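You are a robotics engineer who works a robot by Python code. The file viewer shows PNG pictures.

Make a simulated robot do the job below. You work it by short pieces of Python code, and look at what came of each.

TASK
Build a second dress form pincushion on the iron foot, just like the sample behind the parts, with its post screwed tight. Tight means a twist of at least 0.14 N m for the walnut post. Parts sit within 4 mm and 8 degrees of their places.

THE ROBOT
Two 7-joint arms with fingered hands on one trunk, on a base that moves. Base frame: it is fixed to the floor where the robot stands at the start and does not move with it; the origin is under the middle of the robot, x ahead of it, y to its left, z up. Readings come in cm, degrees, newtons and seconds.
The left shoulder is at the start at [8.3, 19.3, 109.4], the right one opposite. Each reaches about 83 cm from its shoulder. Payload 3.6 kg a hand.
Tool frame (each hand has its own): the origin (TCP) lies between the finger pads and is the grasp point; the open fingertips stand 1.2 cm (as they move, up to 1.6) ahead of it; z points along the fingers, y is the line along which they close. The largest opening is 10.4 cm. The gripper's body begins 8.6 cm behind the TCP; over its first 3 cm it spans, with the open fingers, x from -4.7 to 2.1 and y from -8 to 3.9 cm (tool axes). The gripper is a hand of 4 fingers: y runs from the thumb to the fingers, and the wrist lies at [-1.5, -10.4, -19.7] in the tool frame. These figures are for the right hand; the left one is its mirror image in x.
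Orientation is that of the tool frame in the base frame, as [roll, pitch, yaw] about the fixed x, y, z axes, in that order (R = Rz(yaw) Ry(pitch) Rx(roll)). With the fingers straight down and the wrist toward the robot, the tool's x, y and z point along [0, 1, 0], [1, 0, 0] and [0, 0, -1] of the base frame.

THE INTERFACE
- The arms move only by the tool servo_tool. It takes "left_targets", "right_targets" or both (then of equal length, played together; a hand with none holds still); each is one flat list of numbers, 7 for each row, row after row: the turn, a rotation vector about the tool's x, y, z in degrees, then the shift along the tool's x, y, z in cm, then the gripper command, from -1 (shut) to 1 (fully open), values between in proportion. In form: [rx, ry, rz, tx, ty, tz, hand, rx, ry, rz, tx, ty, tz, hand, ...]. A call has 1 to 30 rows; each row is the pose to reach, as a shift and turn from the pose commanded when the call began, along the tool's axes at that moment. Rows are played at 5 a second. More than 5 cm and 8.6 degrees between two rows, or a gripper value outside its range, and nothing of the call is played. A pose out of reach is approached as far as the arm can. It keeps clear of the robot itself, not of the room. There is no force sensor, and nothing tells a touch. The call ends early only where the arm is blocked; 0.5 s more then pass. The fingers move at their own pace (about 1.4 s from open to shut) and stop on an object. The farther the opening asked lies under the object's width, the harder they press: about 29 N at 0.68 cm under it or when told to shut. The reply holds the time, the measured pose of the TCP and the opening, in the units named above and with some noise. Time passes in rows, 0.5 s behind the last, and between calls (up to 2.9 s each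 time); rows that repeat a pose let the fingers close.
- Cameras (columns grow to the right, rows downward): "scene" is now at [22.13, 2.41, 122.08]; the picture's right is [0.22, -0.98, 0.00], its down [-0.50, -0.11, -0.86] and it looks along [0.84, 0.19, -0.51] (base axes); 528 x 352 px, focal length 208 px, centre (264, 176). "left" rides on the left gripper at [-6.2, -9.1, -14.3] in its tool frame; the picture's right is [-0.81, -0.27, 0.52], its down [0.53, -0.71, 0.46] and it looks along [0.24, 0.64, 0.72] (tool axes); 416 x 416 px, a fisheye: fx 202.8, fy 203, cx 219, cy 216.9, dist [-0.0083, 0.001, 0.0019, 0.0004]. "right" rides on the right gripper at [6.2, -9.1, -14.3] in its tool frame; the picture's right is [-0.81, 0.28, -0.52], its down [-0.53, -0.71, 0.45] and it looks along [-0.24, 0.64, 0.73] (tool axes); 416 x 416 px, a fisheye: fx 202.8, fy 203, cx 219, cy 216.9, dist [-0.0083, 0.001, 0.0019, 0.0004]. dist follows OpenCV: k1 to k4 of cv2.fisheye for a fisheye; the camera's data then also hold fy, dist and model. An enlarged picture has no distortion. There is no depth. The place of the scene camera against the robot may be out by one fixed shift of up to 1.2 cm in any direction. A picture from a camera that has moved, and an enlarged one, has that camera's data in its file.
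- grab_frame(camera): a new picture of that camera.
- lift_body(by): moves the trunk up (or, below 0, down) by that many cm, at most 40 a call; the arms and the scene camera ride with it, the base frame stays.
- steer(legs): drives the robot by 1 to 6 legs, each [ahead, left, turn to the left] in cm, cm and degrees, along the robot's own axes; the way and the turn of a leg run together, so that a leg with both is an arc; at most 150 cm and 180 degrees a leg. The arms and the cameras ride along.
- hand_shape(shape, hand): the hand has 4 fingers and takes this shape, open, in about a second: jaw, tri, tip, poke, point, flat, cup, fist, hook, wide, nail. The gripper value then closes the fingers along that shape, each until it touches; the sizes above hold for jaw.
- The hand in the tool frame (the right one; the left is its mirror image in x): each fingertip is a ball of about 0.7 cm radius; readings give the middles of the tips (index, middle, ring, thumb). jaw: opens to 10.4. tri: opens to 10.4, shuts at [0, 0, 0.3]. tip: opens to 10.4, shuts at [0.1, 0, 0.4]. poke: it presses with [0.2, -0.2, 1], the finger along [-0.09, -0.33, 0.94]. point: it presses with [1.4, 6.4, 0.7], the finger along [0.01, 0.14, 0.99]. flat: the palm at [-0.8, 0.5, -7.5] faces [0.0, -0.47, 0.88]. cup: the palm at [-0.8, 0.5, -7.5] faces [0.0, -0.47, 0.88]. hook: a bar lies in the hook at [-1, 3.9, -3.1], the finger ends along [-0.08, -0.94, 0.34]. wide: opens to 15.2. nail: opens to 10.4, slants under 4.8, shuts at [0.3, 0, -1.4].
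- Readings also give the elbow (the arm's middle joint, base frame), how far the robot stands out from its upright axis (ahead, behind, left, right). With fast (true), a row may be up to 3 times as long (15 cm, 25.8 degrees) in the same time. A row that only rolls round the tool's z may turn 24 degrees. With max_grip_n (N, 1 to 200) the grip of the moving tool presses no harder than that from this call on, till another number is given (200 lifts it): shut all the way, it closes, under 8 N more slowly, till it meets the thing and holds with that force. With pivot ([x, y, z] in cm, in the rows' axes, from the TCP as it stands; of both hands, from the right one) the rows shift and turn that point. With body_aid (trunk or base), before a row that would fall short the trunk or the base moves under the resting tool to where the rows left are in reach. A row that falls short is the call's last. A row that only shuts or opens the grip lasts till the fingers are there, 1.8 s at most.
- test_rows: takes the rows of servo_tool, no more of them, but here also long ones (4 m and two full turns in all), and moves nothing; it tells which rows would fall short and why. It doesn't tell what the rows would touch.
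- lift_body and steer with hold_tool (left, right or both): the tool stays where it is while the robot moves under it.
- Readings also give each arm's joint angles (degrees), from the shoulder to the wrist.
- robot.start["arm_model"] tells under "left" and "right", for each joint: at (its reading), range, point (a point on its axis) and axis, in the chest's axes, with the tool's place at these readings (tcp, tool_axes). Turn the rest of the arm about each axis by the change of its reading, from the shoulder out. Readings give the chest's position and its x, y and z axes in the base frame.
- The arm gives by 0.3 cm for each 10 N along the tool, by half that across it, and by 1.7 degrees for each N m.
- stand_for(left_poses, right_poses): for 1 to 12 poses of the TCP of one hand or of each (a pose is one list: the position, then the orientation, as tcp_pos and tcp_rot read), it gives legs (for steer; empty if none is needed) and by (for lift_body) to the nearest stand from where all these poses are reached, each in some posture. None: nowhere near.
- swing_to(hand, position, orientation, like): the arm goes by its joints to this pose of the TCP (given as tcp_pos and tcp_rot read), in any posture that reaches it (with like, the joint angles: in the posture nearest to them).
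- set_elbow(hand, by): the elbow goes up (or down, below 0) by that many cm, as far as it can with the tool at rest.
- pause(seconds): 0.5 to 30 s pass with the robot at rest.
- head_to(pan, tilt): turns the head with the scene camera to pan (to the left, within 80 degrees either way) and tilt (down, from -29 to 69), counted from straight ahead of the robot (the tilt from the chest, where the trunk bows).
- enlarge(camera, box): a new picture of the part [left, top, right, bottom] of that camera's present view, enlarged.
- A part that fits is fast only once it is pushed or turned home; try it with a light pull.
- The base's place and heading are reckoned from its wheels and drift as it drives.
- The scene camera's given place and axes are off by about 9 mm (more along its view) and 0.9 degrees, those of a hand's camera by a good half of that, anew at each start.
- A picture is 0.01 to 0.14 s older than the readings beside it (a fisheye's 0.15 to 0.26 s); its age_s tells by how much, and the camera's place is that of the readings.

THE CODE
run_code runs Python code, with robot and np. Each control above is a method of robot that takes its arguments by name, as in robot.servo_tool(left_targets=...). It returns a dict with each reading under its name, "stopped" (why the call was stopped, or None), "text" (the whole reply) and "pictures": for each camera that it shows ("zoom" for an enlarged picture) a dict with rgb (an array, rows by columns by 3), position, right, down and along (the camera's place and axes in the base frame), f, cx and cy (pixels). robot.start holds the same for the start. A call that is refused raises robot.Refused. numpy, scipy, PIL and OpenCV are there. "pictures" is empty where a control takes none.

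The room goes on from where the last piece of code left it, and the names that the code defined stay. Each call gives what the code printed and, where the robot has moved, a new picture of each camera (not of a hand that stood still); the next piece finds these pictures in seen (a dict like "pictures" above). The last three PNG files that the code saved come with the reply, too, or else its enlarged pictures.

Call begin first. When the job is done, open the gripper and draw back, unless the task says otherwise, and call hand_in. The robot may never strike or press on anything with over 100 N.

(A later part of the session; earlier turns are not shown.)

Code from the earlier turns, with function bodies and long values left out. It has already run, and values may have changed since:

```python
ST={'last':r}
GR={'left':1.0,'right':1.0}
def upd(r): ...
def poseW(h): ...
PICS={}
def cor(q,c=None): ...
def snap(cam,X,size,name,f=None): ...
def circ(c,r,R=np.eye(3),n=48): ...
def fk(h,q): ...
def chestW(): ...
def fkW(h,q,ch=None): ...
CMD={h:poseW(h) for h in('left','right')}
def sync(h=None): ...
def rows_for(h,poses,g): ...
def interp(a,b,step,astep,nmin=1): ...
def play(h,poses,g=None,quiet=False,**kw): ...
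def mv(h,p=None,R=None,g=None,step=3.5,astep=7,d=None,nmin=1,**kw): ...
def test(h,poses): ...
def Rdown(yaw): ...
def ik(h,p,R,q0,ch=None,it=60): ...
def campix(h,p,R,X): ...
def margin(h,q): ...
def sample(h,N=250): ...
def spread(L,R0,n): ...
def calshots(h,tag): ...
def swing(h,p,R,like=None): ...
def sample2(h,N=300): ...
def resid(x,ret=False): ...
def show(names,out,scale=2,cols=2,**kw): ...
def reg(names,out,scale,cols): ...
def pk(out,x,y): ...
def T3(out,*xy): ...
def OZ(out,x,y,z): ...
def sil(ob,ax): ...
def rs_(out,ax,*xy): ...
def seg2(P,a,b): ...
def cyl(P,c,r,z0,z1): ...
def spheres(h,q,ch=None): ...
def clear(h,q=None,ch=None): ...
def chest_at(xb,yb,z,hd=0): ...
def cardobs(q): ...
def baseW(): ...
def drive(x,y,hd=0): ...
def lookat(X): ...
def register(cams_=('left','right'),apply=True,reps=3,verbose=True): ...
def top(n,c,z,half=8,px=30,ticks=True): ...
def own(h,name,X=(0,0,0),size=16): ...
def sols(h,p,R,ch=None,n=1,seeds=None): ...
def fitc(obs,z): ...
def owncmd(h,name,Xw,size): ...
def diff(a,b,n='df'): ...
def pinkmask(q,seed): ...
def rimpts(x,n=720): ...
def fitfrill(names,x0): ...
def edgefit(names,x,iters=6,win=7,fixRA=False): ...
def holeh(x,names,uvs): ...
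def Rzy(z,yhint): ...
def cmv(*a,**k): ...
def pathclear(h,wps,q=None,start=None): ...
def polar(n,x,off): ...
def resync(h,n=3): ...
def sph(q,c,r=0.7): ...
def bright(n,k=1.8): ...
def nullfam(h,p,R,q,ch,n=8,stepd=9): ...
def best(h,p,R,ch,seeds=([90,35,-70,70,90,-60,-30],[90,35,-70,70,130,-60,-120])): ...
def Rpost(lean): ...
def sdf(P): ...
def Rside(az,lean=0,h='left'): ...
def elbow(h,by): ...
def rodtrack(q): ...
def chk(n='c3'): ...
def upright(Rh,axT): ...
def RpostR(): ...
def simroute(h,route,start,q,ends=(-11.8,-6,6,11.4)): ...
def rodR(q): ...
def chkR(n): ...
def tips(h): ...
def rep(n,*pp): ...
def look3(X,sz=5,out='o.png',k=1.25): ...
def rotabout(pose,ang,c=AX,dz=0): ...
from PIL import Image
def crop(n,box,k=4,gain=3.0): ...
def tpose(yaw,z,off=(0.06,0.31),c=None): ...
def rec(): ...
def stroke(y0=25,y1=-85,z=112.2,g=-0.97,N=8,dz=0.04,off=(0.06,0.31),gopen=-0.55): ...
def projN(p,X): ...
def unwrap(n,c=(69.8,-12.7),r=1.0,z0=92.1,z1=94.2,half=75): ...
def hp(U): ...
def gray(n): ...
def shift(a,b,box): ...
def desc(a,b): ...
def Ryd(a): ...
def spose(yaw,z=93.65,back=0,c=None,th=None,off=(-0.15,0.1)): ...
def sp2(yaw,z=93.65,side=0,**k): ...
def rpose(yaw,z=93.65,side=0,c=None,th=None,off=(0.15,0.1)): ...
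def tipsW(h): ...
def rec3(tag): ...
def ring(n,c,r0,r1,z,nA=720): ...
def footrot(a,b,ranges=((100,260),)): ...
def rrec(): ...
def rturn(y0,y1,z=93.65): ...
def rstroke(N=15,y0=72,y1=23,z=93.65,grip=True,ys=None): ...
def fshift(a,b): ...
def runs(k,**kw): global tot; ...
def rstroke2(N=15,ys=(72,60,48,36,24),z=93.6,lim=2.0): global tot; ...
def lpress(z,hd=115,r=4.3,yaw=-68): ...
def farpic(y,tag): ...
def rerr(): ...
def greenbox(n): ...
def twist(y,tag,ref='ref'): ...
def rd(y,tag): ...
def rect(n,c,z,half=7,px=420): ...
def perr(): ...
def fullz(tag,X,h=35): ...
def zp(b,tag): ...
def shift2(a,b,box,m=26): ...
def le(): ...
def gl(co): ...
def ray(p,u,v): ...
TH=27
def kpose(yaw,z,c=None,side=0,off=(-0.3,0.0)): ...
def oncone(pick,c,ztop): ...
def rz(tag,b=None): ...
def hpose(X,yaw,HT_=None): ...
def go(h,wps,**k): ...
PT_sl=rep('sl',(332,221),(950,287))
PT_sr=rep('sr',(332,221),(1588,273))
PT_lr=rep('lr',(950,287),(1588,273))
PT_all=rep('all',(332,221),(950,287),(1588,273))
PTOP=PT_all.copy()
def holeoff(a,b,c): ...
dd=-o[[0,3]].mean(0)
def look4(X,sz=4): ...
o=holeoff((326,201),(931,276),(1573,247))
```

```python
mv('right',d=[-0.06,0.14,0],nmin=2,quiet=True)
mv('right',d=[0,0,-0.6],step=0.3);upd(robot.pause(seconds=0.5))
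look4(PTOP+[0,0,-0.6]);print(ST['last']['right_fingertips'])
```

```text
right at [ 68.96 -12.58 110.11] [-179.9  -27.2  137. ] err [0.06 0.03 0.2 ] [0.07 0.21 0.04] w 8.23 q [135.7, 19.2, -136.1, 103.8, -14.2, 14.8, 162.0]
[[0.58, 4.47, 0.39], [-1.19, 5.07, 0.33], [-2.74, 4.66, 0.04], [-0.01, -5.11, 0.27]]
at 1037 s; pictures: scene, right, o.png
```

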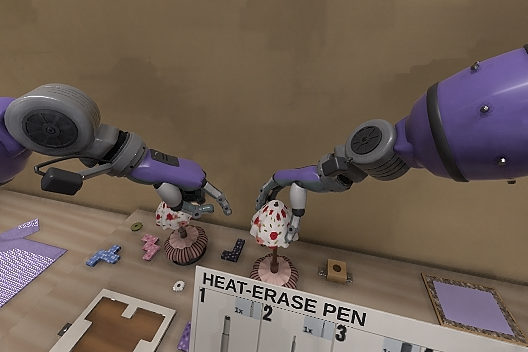

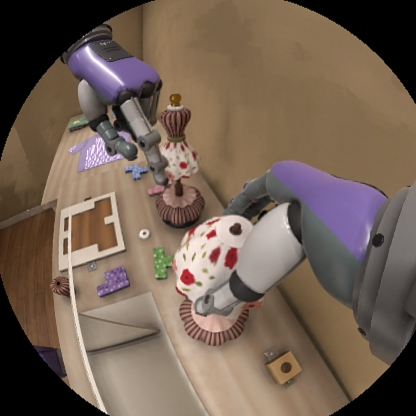

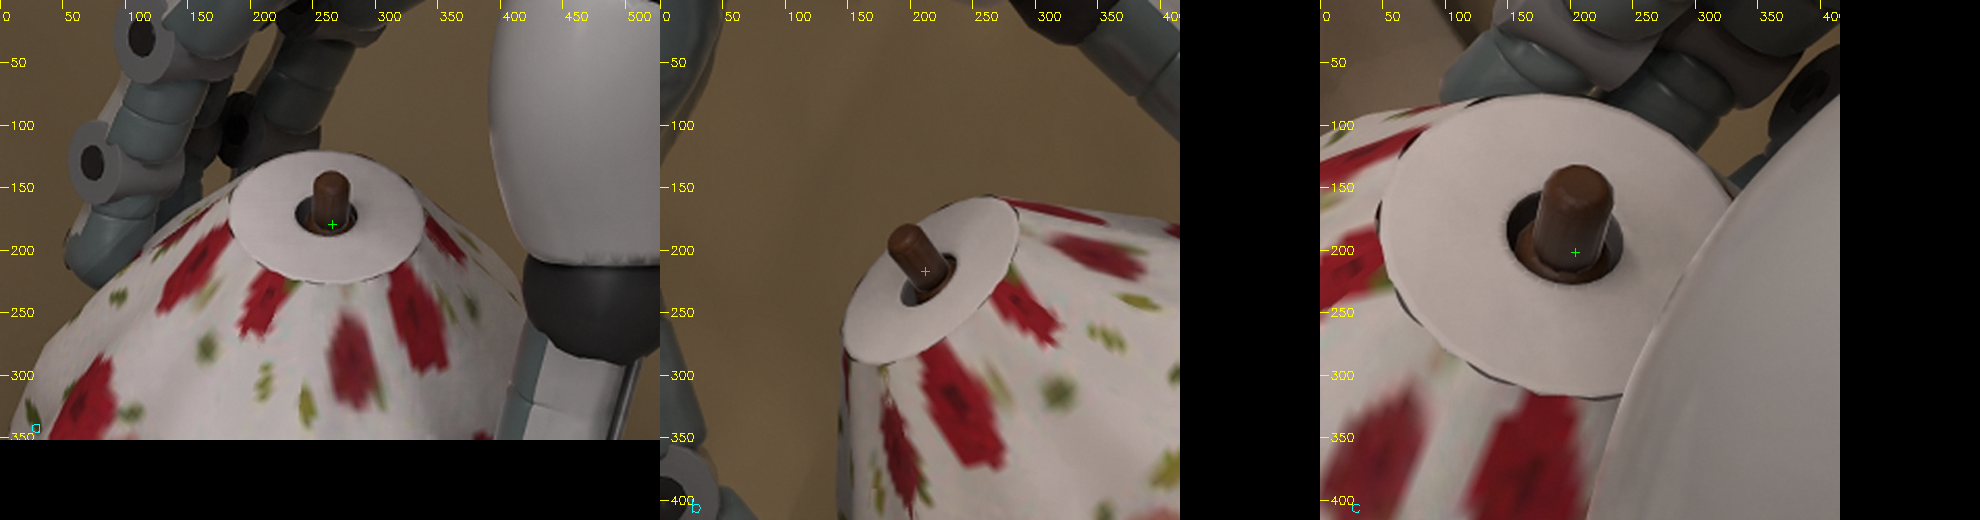

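```python
mv('right',d=[0.03,-0.05,-3.3],step=0.7);upd(robot.pause(seconds=0.5))
snap('scene',PTOP+[0,0,-2],16,'a');snap('left',PTOP+[0,0,-2],14,'b');snap('right',PTOP+[0,0,-2],9,'c')
show(['a','b','c'],'o.png',1.25,3,marks=[PTOP]);print(ST['last']['right_fingertips'])
P0=(CMD['right'][0]+[0,0,-3.3],CMD['right'][1].copy())
for an in (-20,-30,-37,-44):
    w=[P0,rotabout(P0,an,PTOP)];pl=[];a=CMD['right']
    for b in w: pl+=interp(a,b,5,8);a=b
    print(an,pathclear('right',w)[0],test('right',pl)[:150].split('\n')[0])
```

```text
right at [ 68.98 -12.58 106.68] [-179.8  -27.2  137. ] err [0.04 0.09 0.07] [0.01 0.27 0.09] w 8.18 q [131.1, 18.8, -136.5, 103.1, -14.9, 11.9, 159.5]
[[0.58, 4.47, 0.39], [-1.19, 5.07, 0.33], [-2.74, 4.66, 0.04], [-0.01, -5.11, 0.27]]
-20 (6.9, 'cam', 'card', 1) every row is in reach
-30 (5.8, 'wrist', 'card', 1) every row is in reach
-37 (5.0, 'wrist', 'card', 4) every row is in reach
-44 (4.4, 'wrist', 'card', 5) every row is in reach
at 1038 s; pictures: scene, right, o.png
```

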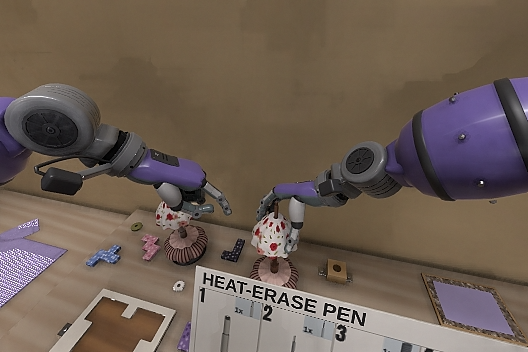

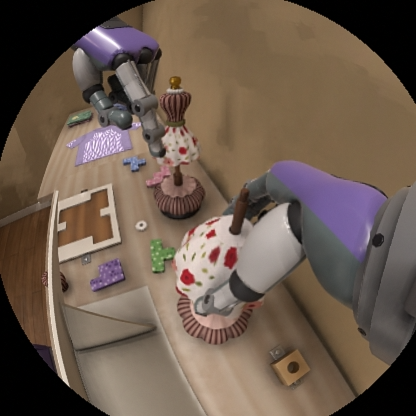

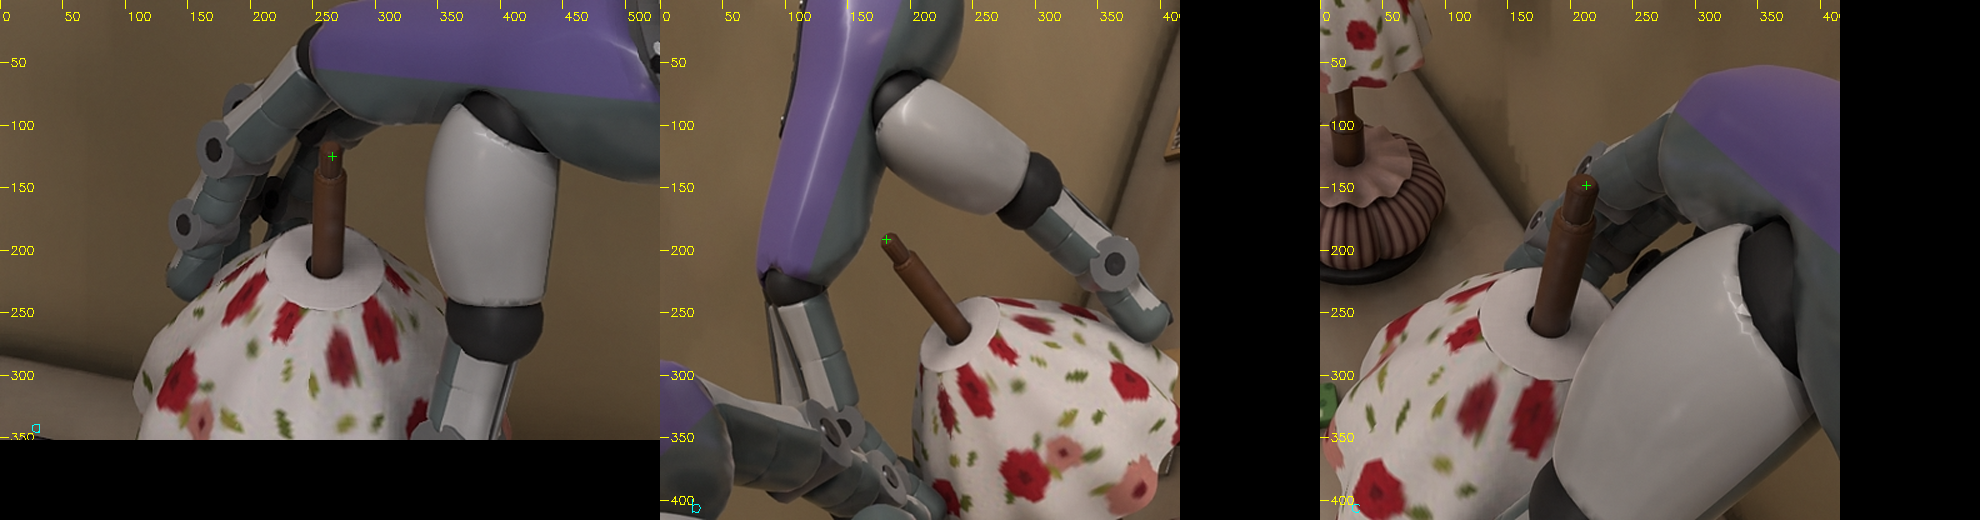

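```python
mv('right',*P0,step=0.7)
play('right',[rotabout(P0,-a_,PTOP) for a_ in np.linspace(5.5,44,8)]);print(ST['last']['right_fingertips'])
upd(robot.pause(seconds=0.5));rz('z1')
snap('scene',PTOP+[0,0,-7.5],6,'a');snap('left',PTOP+[0,0,-7.5],6,'b')
mv('right',d=[0,0,-0.6],step=0.3);upd(robot.pause(seconds=0.5));rz('z2')
snap('scene',PTOP+[0,0,-7.5],6,'c');snap('left',PTOP+[0,0,-7.5],6,'d')
Image.fromarray(np.hstack([PICS[k_]['rgb'] for k_ in ('z1','z2')])).save('c.png')
show(['a','b','c','d'],'o.png',1.25,2,marks=[[PTOP[0],PTOP[1],106.45]])
```

```text
right at [ 68.82 -12.69 103.28] [-179.8  -27.2  137. ] err [-0.11 -0.02 -0.03] [0.01 0.27 0.09] w 8.18 q [126.1, 18.4, -136.8, 101.8, -15.7, 9.2, 157.0]
right at [ 69.42 -12.74 103.22] [-179.7  -27.1   93.1] err [ 0.02 -0.12 -0.09] [0.09 0.27 0.23] w 8.23 q [126.4, 16.8, -131.2, 120.9, 31.6, -43.6, 145.3]
[[0.58, 4.26, 0.38], [-1.16, 4.99, 0.48], [-2.74, 4.66, 0.04], [0.11, -4.85, 0.28]]
right at [ 69.41 -12.7  102.79] [-179.9  -27.1   93.2] err [ 0.01 -0.09  0.08] [0.1  0.09 0.24] w 8.19 q [124.1, 18.4, -129.2, 120.8, 32.0, -45.1, 142.3]
at 1044 s; pictures: scene, right, c.png, o.png
```

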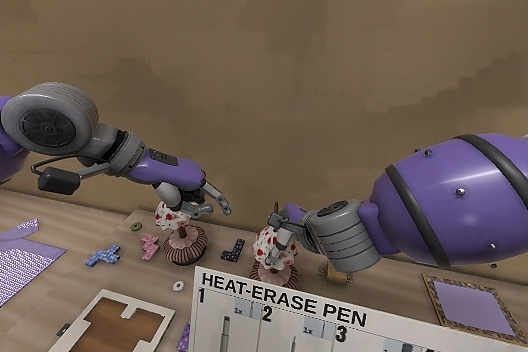

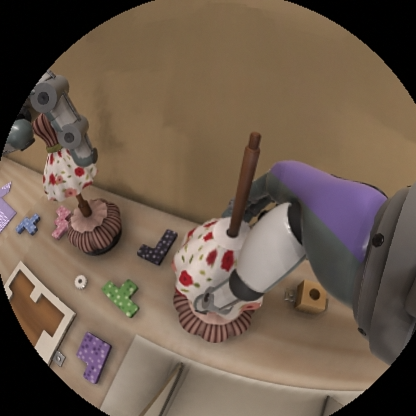

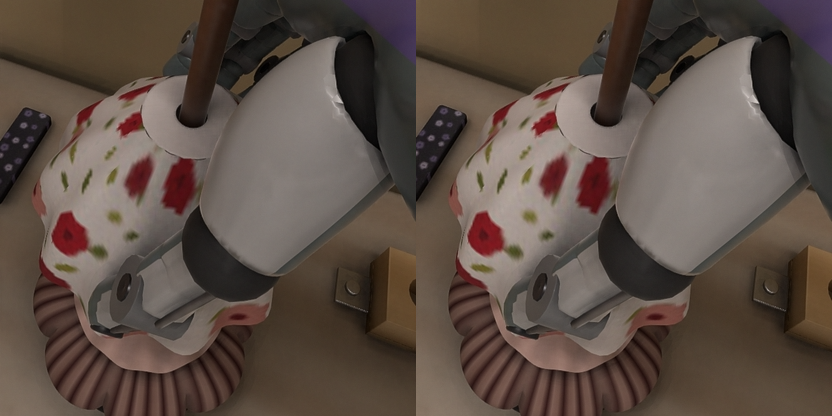

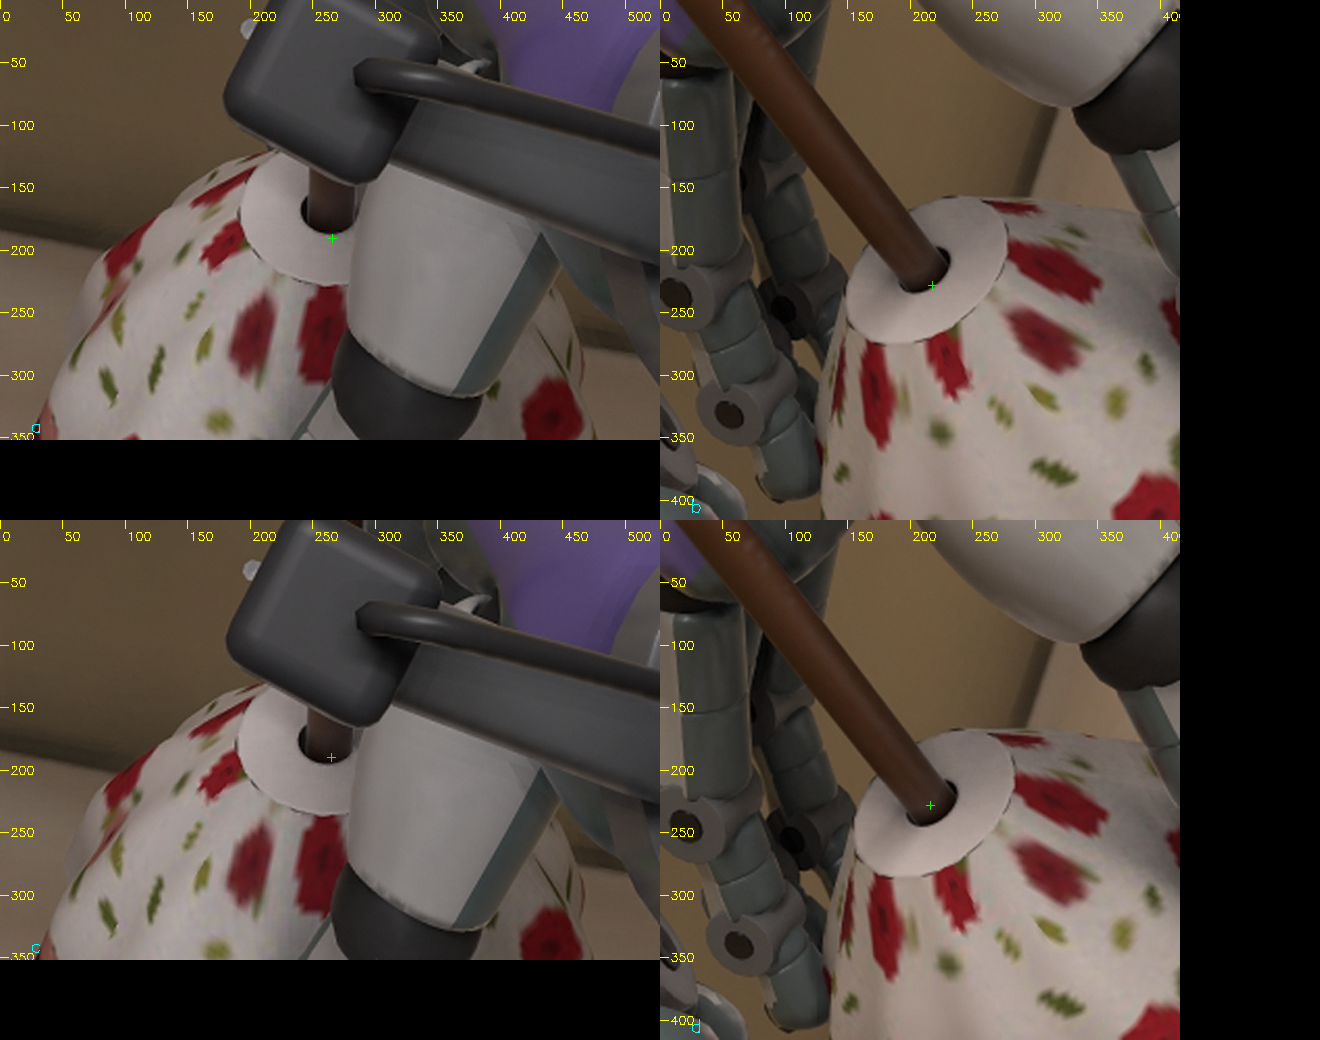

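```python
mv('right',g=1,nmin=4)
pc,Rc=CMD['right'];xp=Rdown(3)[:,0]
go('right',[(pc+[0,0,3]-0.7*xp,Rc),(pc+[0,0,6]-2.0*xp,Rc)],step=1.0)
pc,Rc=CMD['right']
go('right',[(pc+[0,0,2]-5.0*xp,Rdown(12)@Ryd(TH)),(np.array([70,-28,114.]),Rdown(40)@Ryd(TH))],step=2.0)
upd(robot.pause(seconds=0.5))
snap('scene',PTOP+[0,0,-12],30,'a');snap('left',PTOP+[0,0,-12],26,'b');snap('right',PTOP+[0,0,-12],22,'c')
show(['a','b','c'],'o.png',1.25,3,marks=[PTOP])
```

```text
right at [ 69.47 -12.63 102.84] [-179.9  -27.1   93.2] err [ 0.07 -0.02  0.13] [0.1  0.09 0.24] w 10.36 q [123.9, 18.3, -129.2, 120.7, 31.7, -45.2, 142.4]
right at [ 69.52 -13.39 105.8 ] [-179.9  -27.1   93.2] err [ 0.09 -0.07  0.09] [0.1  0.09 0.24] w 10.36 q [126.5, 22.1, -125.8, 122.9, 38.1, -45.6, 136.1] clear (6.2, 'wrist', 'card')
right at [ 69.54 -14.71 108.69] [-179.7  -27.1   93.1] err [ 0.04 -0.1  -0.02] [0.09 0.27 0.23] w 10.36 q [131.7, 25.0, -125.5, 124.8, 43.9, -43.7, 132.2] clear (8.4, 'hand', 'card')
right at [ 69.67 -19.64 110.65] [179.9 -27.1 101.8] err [-0.09 -0.04 -0.06] [ 0.12 -0.07 -0.25] w 10.36 q [134.7, 37.4, -128.7, 125.0, 53.3, -31.3, 108.8] clear (9.4, 'hand', 'wall')
right at [ 69.97 -27.96 114.09] [179.9 -27.1 130.1] err [-0.03  0.04  0.09] [ 0.13 -0.    0.05] w 10.36 q [126.4, 55.0, -114.0, 110.0, 122.1, -40.1, 8.8] clear (7.6, 'hand', 'wall')
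at 1051 s; pictures: scene, right, o.png
```

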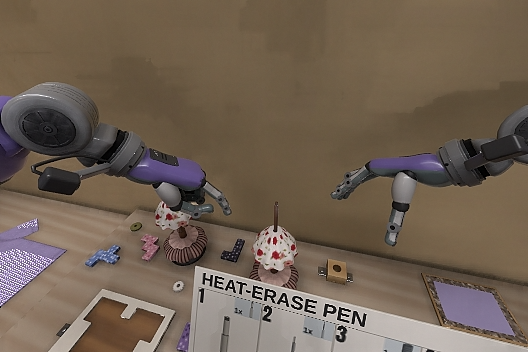

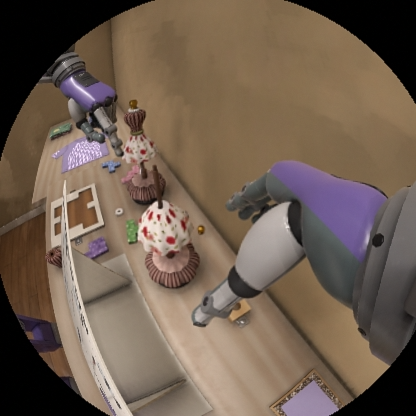

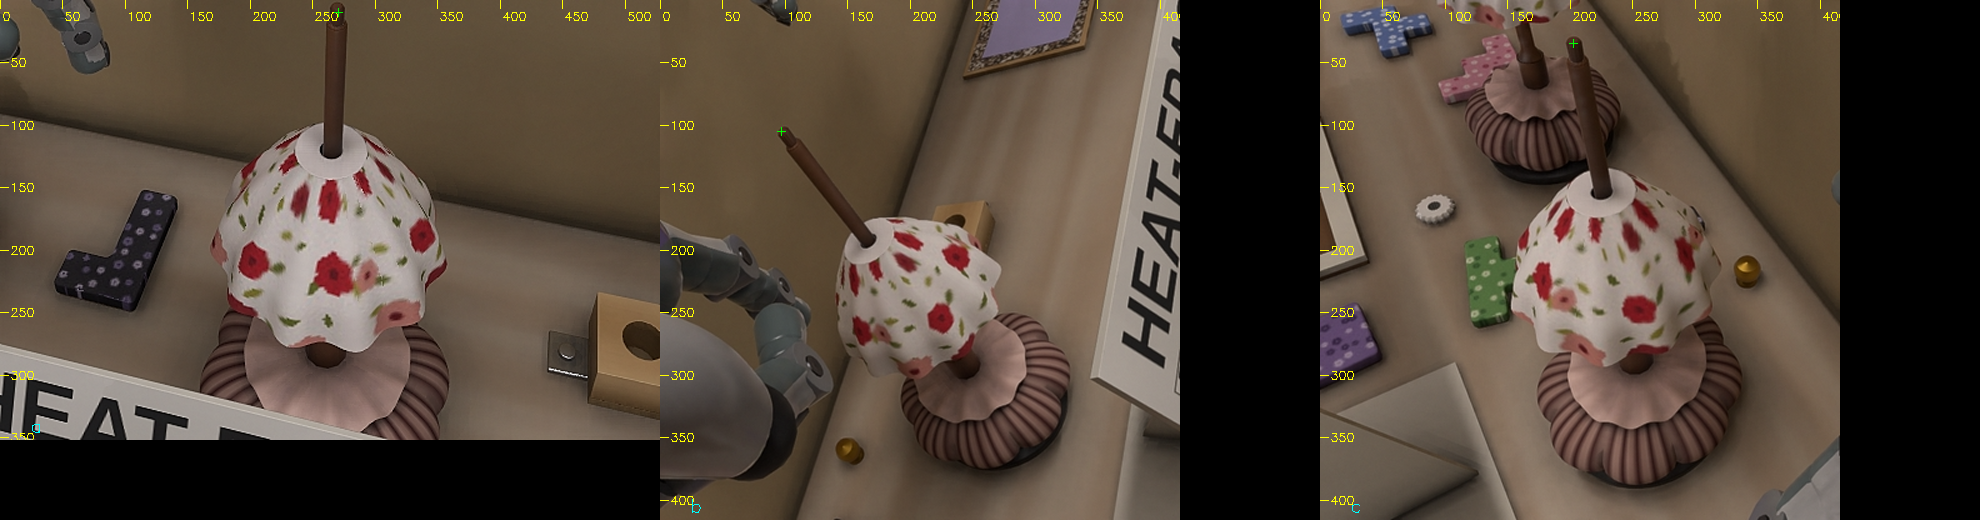

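```python
BELT=np.array([77.5,36.65])
for yw in (10,-15,-40):
    w=[(np.array([58,8,113.]),Rdown(-40)),(np.array([60,28,106.]),Rdown(yw)),(np.array([77.5,36.65,96.]),Rdown(yw)),(np.array([77.5,36.65,86.2]),Rdown(yw))]
    pl=[];a=CMD['left']
    for b in w: pl+=interp(a,b,6,15);a=b
    print(yw,len(pl),[pathclear('left',w[:i])[0][:3] for i in range(1,5)],test('left',pl)[:300].split('\n')[0])
```

```text
10 12 [(10.2, 'hand', 'card'), (7.7, 'hand', 'sample'), (2.8, 'hand', 'wall'), (2.8, 'hand', 'wall')] every row is in reach
-15 12 [(10.2, 'hand', 'card'), (7.5, 'hand', 'sample'), (2.4, 'hand', 'wall'), (2.4, 'hand', 'wall')] left hand would fall short: row 12 (row 12: the arm is stretched; short by 0.6 cm and 0.0 degrees; the last pose is in reach with the trunk moved by -10.0 cm; with body_aid the robot looks for a place from which the rows are in reach)
-40 12 [(10.2, 'hand', 'card'), (7.4, 'hand', 'sample'), (3.4, 'hand', 'wall'), (3.4, 'hand', 'wall')] left hand would fall short: row 10, 11, 12 (row 10: the arm is stretched; short by 2.0 cm and 0.0 degrees; the last pose is in reach with the trunk moved by -10.0 cm; with body_aid the robot looks for a place from which the rows are in reach)
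at 1051 s; pictures: scene
```

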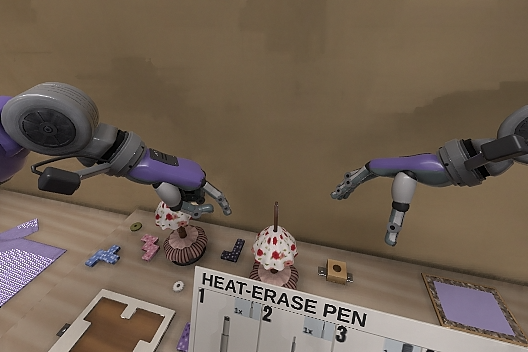

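```python
go('left',[(np.array([58,8,113.]),Rdown(-40))])
upd(robot.hand_shape(shape='tri',hand='left'));GR['left']=1
go('left',[(np.array([60,28,106.]),Rdown(15))],g=0.0)
go('left',[(np.array([77.5,36.65,92.]),Rdown(15))])
lookat([72,22,95]);upd(robot.pause(seconds=0.5))
snap('left',[77.5,36.65,85.8],7,'a');snap('scene',[77.5,36.65,88],12,'b');snap('left',[73.4,14.5,107],7,'c')
show(['a','b','c'],'o.png',1.25,3,curves=[circ(np.array([77.5,36.65,85.85]),1.78),circ(np.array([77.5,36.65,85.15]),1.78)])
```

```text
left at [ 57.94   8.04 113.08] [179.9   0.3  50. ] err [-0.06  0.04  0.08] [-0.29  0.12 -0.  ] w 9.61 q [133.4, 102.1, -106.0, 137.7, 97.7, -66.1, -3.0] clear (11.1, 'hand', 'sample')
left at [ 59.93  28.21 105.97] [-179.9   -0.1  104.9] err [-0.07  0.21 -0.03] [ 0.07  0.12 -0.1 ] w 5.13 q [122.7, 113.9, -107.4, 123.0, 66.5, -60.6, 29.1] clear (13.6, 'hand', 'sample')
left at [77.57 36.68 91.98] [180.    0.  104.8] err [ 0.07  0.03 -0.02] [-0.   0.  -0.2] w 5.13 q [99.8, 69.7, -120.1, 62.6, 100.0, -22.4, 8.5] clear (2.9, 'hand', 'wall')
at 1064 s; pictures: scene, left, o.png
```

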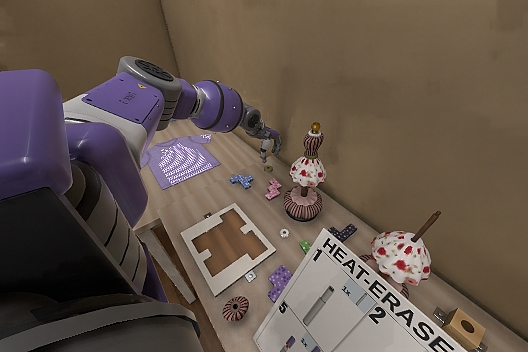

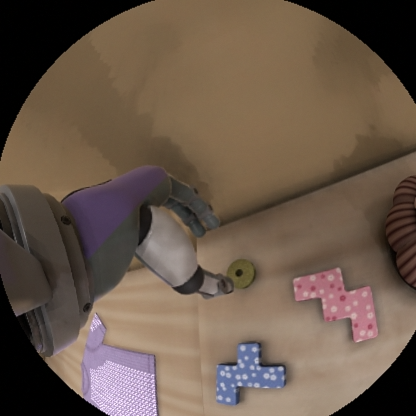

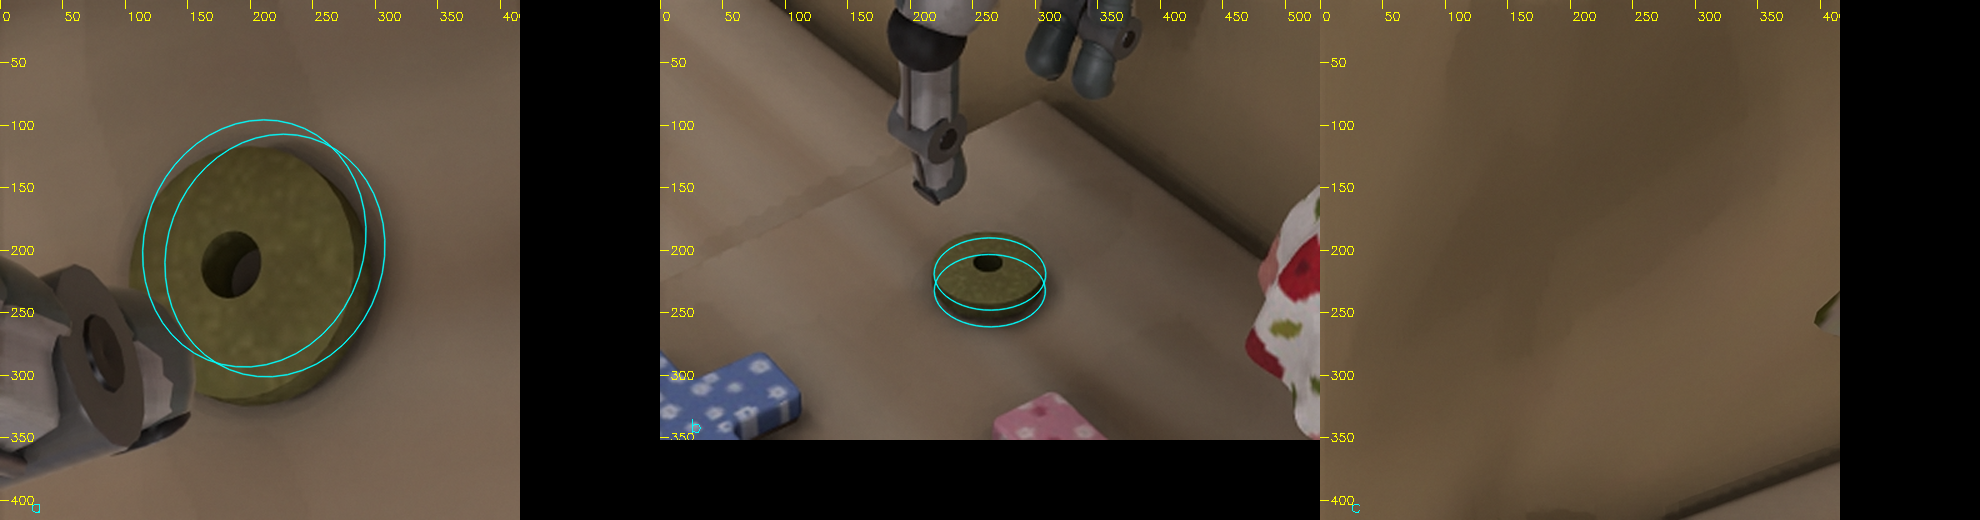

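```python
Hb=rep('belt hole',(231,264),(988,263));print(OZ('o.png',231,264,86.1),OZ('o.png',241,270,85.8))
snap('scene',[73.4,14.5,107],5,'d');snap('right',[73.4,14.5,107],5,'e');snap('scene',[77.3,36.8,86],5,'f')
Image.fromarray(np.hstack([crop('d',(164,76,364,276),3,2.0),crop('e',(108,108,308,308),3,2.5),crop('f',(164,76,364,276),3,2.2)])).save('c.png')
```

```text
belt hole [77.12 36.58 86.49] [0.19 0.19]
[77.11 36.88 86.1 ] [77.1  36.87 85.8 ]
at 1064 s; pictures: c.png
```

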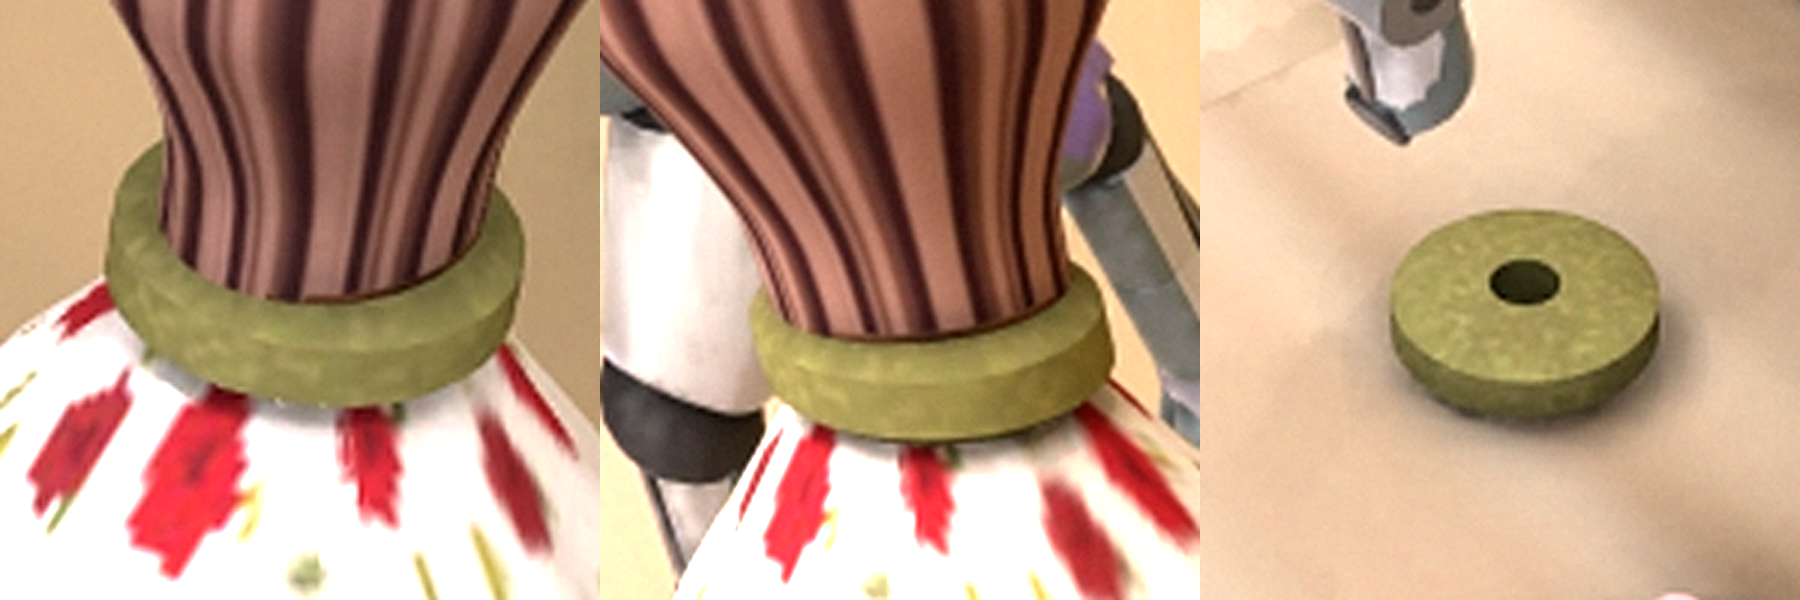

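```python
BELT=np.array([77.1,36.87])
go('left',[(np.array([BELT[0]-0.07,BELT[1]-0.05,87.6]),Rdown(15))],step=1.5)
upd(robot.pause(seconds=0.5))
def ownl(tag,X,sz): 
    snap('left',X,sz,tag)
p,R=poseW('left');ownl('a',[BELT[0],BELT[1],86],9);snap('scene',[BELT[0],BELT[1],87],8,'b')
show(['a','b'],'o.png',1.5,2,curves=[circ(np.array([BELT[0],BELT[1],85.95]),1.78),circ(np.array([BELT[0],BELT[1],86.15]),0.5)],marks=tipsW('left'))
```

```text
left at [77.01 36.98 87.58] [179.9   0.  105. ] err [-0.02  0.16 -0.02] [ 0.03 -0.1  -0.  ] w 5.13 q [89.3, 66.5, -115.3, 56.3, 108.4, -17.7, 0.4] clear (3.5, 'hand', 'wall')
at 1065 s; pictures: scene, left, o.png
```

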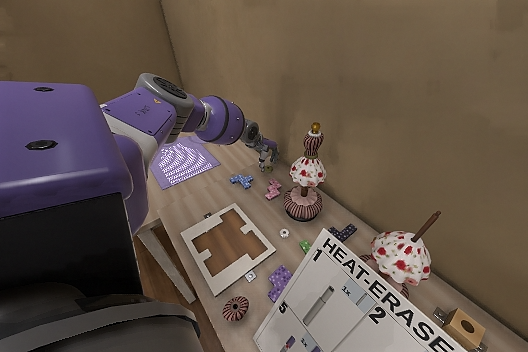

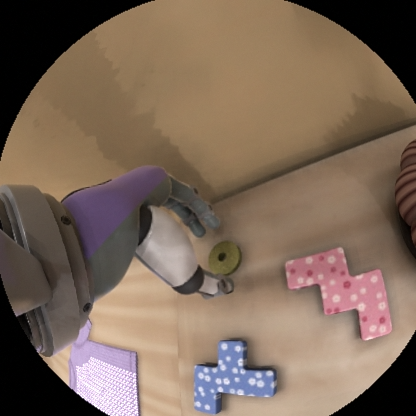

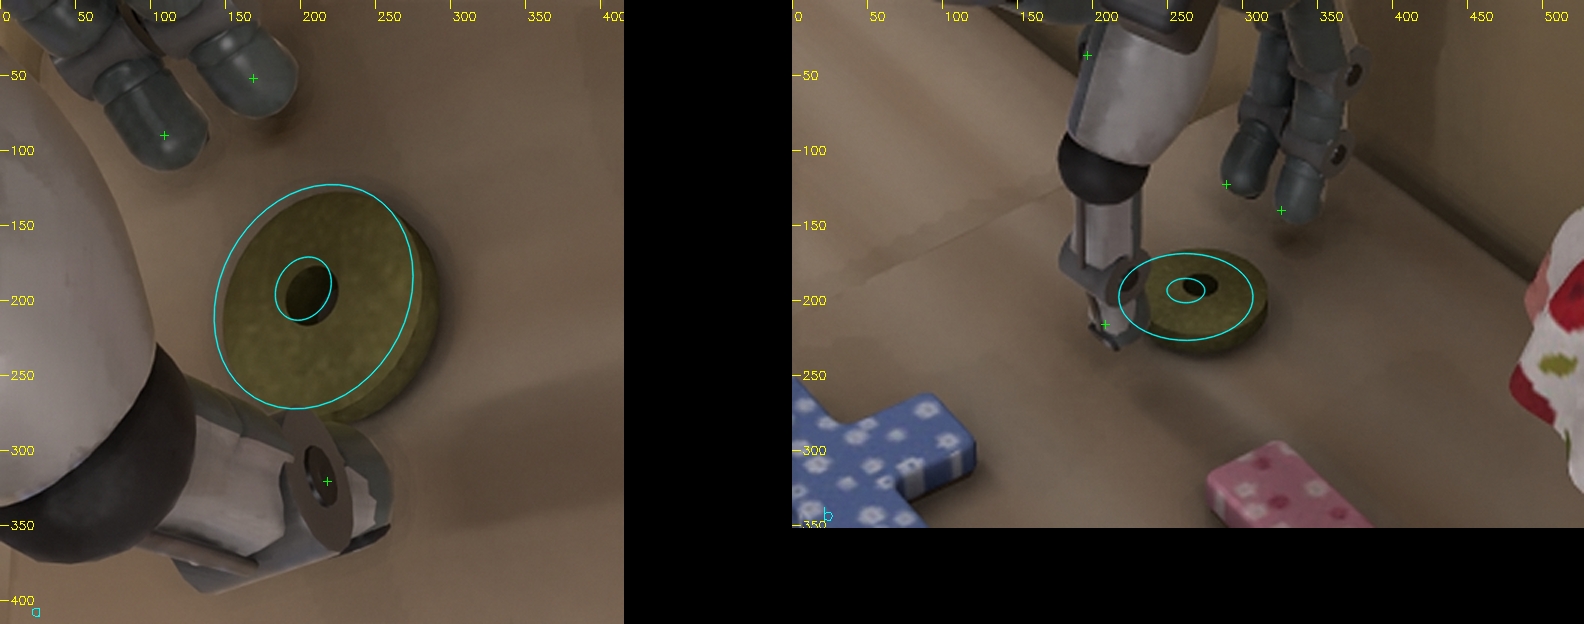

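```python
mv('left',np.array([BELT[0]-0.1,BELT[1]-0.25,86.5]),step=0.6)
mv('left',d=[0,0,-0.3]);print(ST['last']['left_fingertips'])
mv('left',g=-1,max_grip_n=5);upd(robot.pause(seconds=0.5));tips('left')
BL=[150,200,270,320]
def lz(tag,b=None):
    robot.grab_frame(camera='left');PICS[tag]=robot.enlarge(camera='left',box=b or BL)['pictures']['zoom']
lz('z0')
mv('left',d=[0,0,2.0],step=0.7);upd(robot.pause(seconds=0.5));tips('left');lz('z1')
upd(robot.pause(seconds=2));tips('left');lz('z2')
p,R=poseW('left');snap('scene',p,8,'b');snap('left',p,8,'a')
Image.fromarray(np.clip(np.hstack([PICS[k_]['rgb'] for k_ in ('z0','z1','z2')])*1.4,0,255).astype(np.uint8)).save('c.png')
show(['a','b'],'o.png',1.25,2,marks=tipsW('left'))
```

```text
left at [76.92 36.86 86.4 ] [179.9  -0.1 104.8] err [-0.08  0.24 -0.1 ] [ 0.12 -0.07 -0.2 ] w 5.13 q [87.2, 65.5, -114.4, 55.1, 109.5, -16.6, -0.4]
left at [77.06 36.65 86.23] [180.   -0.1 104.9] err [0.06 0.03 0.03] [ 0.1   0.03 -0.1 ] w 5.13 q [86.3, 65.0, -113.8, 54.4, 110.1, -16.4, -1.0]
[[-0.89, 3.28, 0.42], [0.91, 3.26, 0.37], [2.48, -0.66, -5.51], [-0.05, -3.34, 0.29]]
left at [77.05 36.61 86.27] [180.    0.  104.9] err [ 0.05 -0.01  0.07] [-0.   0.  -0.1] w 2.88 q [86.4, 65.0, -113.9, 54.5, 110.1, -16.5, -1.0]
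left tips [[-0.82, 1.91, 0.46], [0.87, 2.11, 0.34], [0.03, -2.53, 0.3]] w 2.76 circ [ 0.28 -0.18] 2.36
left at [77.07 36.77 88.21] [180.   -0.1 104.9] err [0.07 0.15 0.01] [ 0.1   0.03 -0.1 ] w 2.73 q [91.2, 67.5, -116.4, 58.5, 104.5, -18.1, 4.3]
left tips [[-0.82, 1.91, 0.46], [0.87, 2.11, 0.34], [0.03, -2.53, 0.3]] w 2.73 circ [ 0.28 -0.18] 2.36
left tips [[-0.82, 1.91, 0.46], [0.87, 2.11, 0.34], [0.03, -2.53, 0.3]] w 2.73 circ [ 0.28 -0.18] 2.36
at 1071 s; pictures: scene, left, c.png, o.png
```

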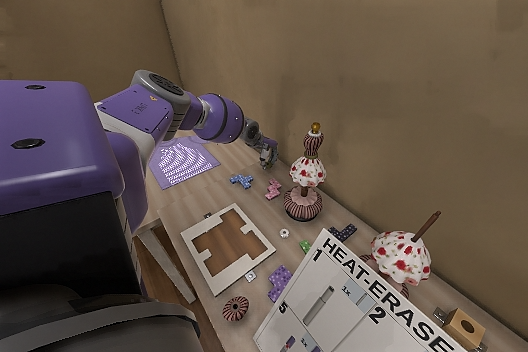

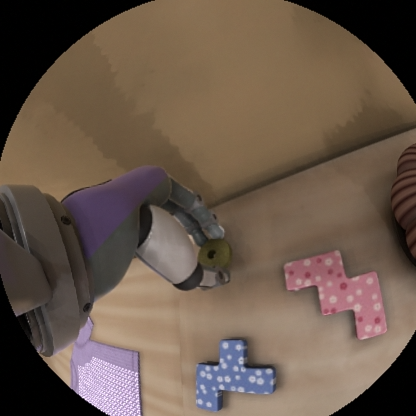

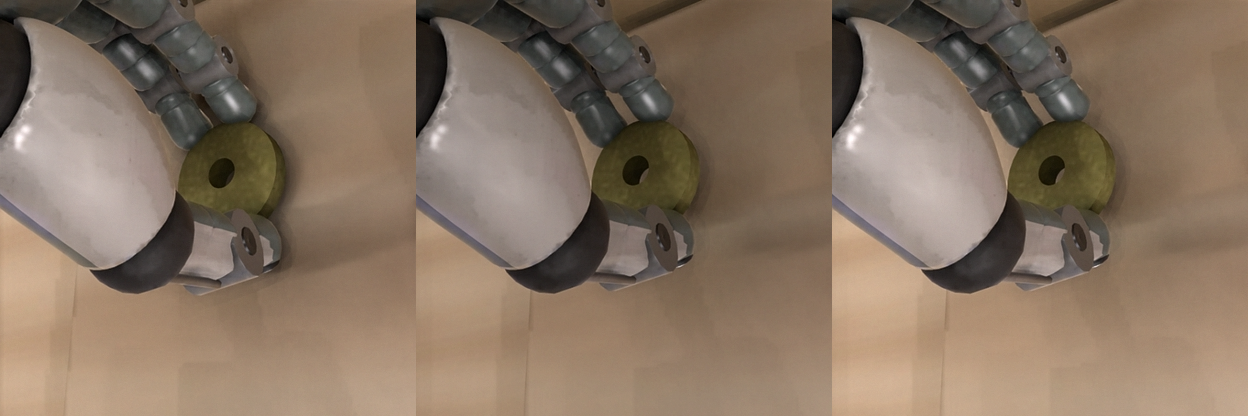

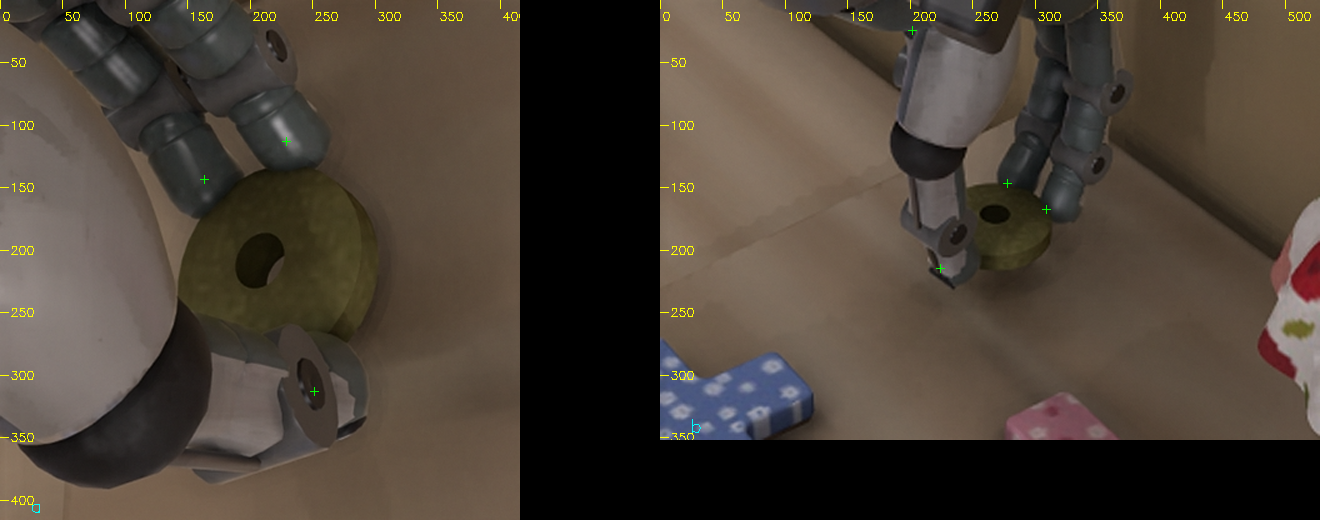

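```python
go('left',[(np.array([75,36,99.]),Rdown(15)),(np.array([61,27,109.]),Rdown(0)),(np.array([59,7,118.]),Rdown(-40))],step=3.0)
lookat([69,-13,105]);tips('left');lz('z1')
go('left',[(np.array([PTOP[0]+0.1,PTOP[1]-0.25,117.3]),Rdown(-48))],step=2.0)
upd(robot.pause(seconds=0.5));tips('left');lz('z2')
Image.fromarray(np.clip(np.hstack([PICS[k_]['rgb'] for k_ in ('z0','z1','z2')])*1.4,0,255).astype(np.uint8)).save('c.png')
look4(PTOP+[0,0,1.5],6)
```

```text
left at [74.8  36.14 99.03] [180.   -0.1 104.9] err [-0.2   0.14  0.03] [ 0.1   0.03 -0.1 ] w 2.73 q [110.3, 81.2, -115.7, 77.9, 83.9, -34.9, 17.9] clear (5.6, 'hand', 'wall')
left at [ 60.93  27.24 109.12] [179.9  -0.2  90. ] err [-0.07  0.24  0.12] [ 0.2 -0.1 -0. ] w 2.68 q [121.7, 111.5, -100.6, 118.8, 81.6, -61.1, 8.9] clear (11.9, 'hand', 'sample')
left at [ 58.88   7.1  118.08] [-179.8    0.1   49.8] err [-0.12  0.1   0.08] [ 0.05  0.22 -0.2 ] w 2.69 q [123.0, 95.7, -85.1, 134.6, 104.9, -70.9, 1.1] clear (13.1, 'hand', 'sample')
left tips [[-0.96, 1.91, 0.51], [0.87, 2.11, 0.34], [0.02, -2.52, 0.31]] w 2.66 circ [ 0.19 -0.16] 2.37
left at [ 69.29 -13.42 117.32] [-179.9    0.1   42. ] err [-0.04  0.05  0.02] [ 0.01  0.14 -0.  ] w 2.72 q [116.6, 50.0, -88.8, 120.1, 87.5, -61.7, 26.2] clear (10.6, 'hand', 'wall')
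left tips [[-0.93, 1.82, 0.48], [0.87, 2.11, 0.34], [0.04, -2.57, 0.24]] w 2.69 circ [ 0.32 -0.21] 2.38
at 1086 s; pictures: scene, left, c.png, o.png
```

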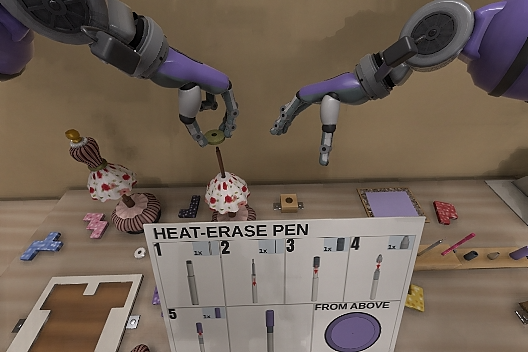

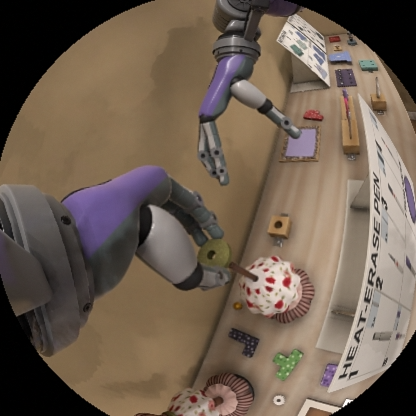

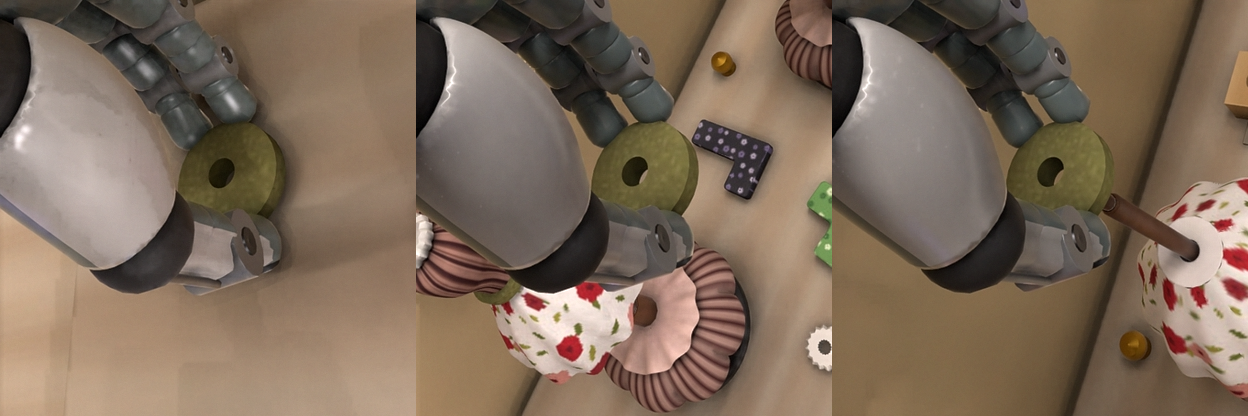

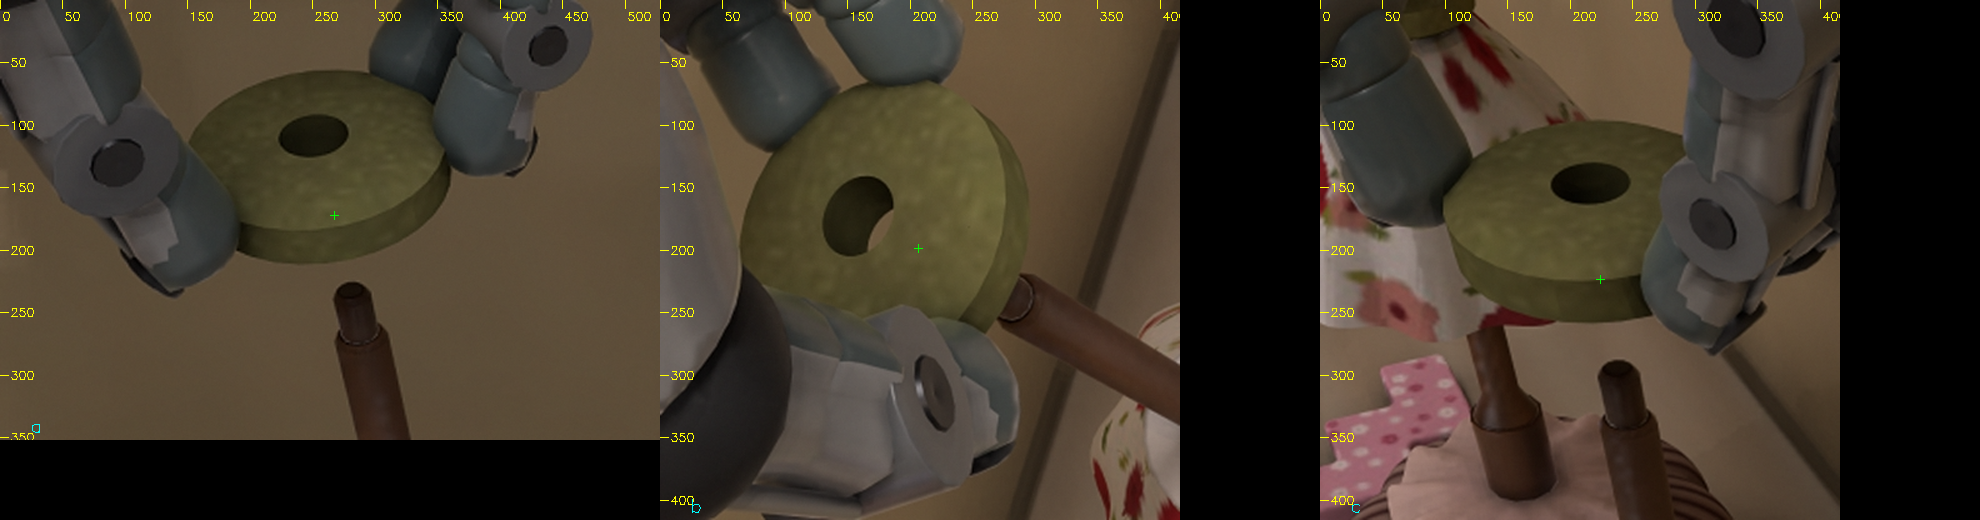

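```python
Hb=rep('hole',(313,135),(1590,183));Tp=rep('tip',(352,292),(1617,370));Sh=rep('sh',(361,338),(1629,422))
print(Hb-Tp);PTs=Tp.copy()
dd=Tp-Hb;dd[2]=-(Hb[2]-Tp[2]-1.35)
mv('left',d=dd,step=0.6,nmin=2);upd(robot.pause(seconds=0.5))
def look5(X,sz=5):
    snap('scene',X,sz,'a');snap('left',X,sz,'b');snap('right',X,sz,'c')
    show(['a','b','c'],'o.png',1.25,3)
look5(PTs+[0,0,0])
```

```text
hole [ 69.37 -13.13 117.22] [0.01 0.01]
tip [ 69.22 -13.22 114.56] [0. 0.]
sh [ 69.25 -13.19 113.67] [0.01 0.01]
[0.15 0.09 2.66]
left at [ 69.27 -13.44 116.03] [-179.9    0.1   42.1] err [0.09 0.11 0.04] [0.01 0.14 0.1 ] w 2.69 q [115.2, 50.2, -89.5, 121.0, 85.4, -60.6, 27.2]
at 1087 s; pictures: scene, left, o.png
```

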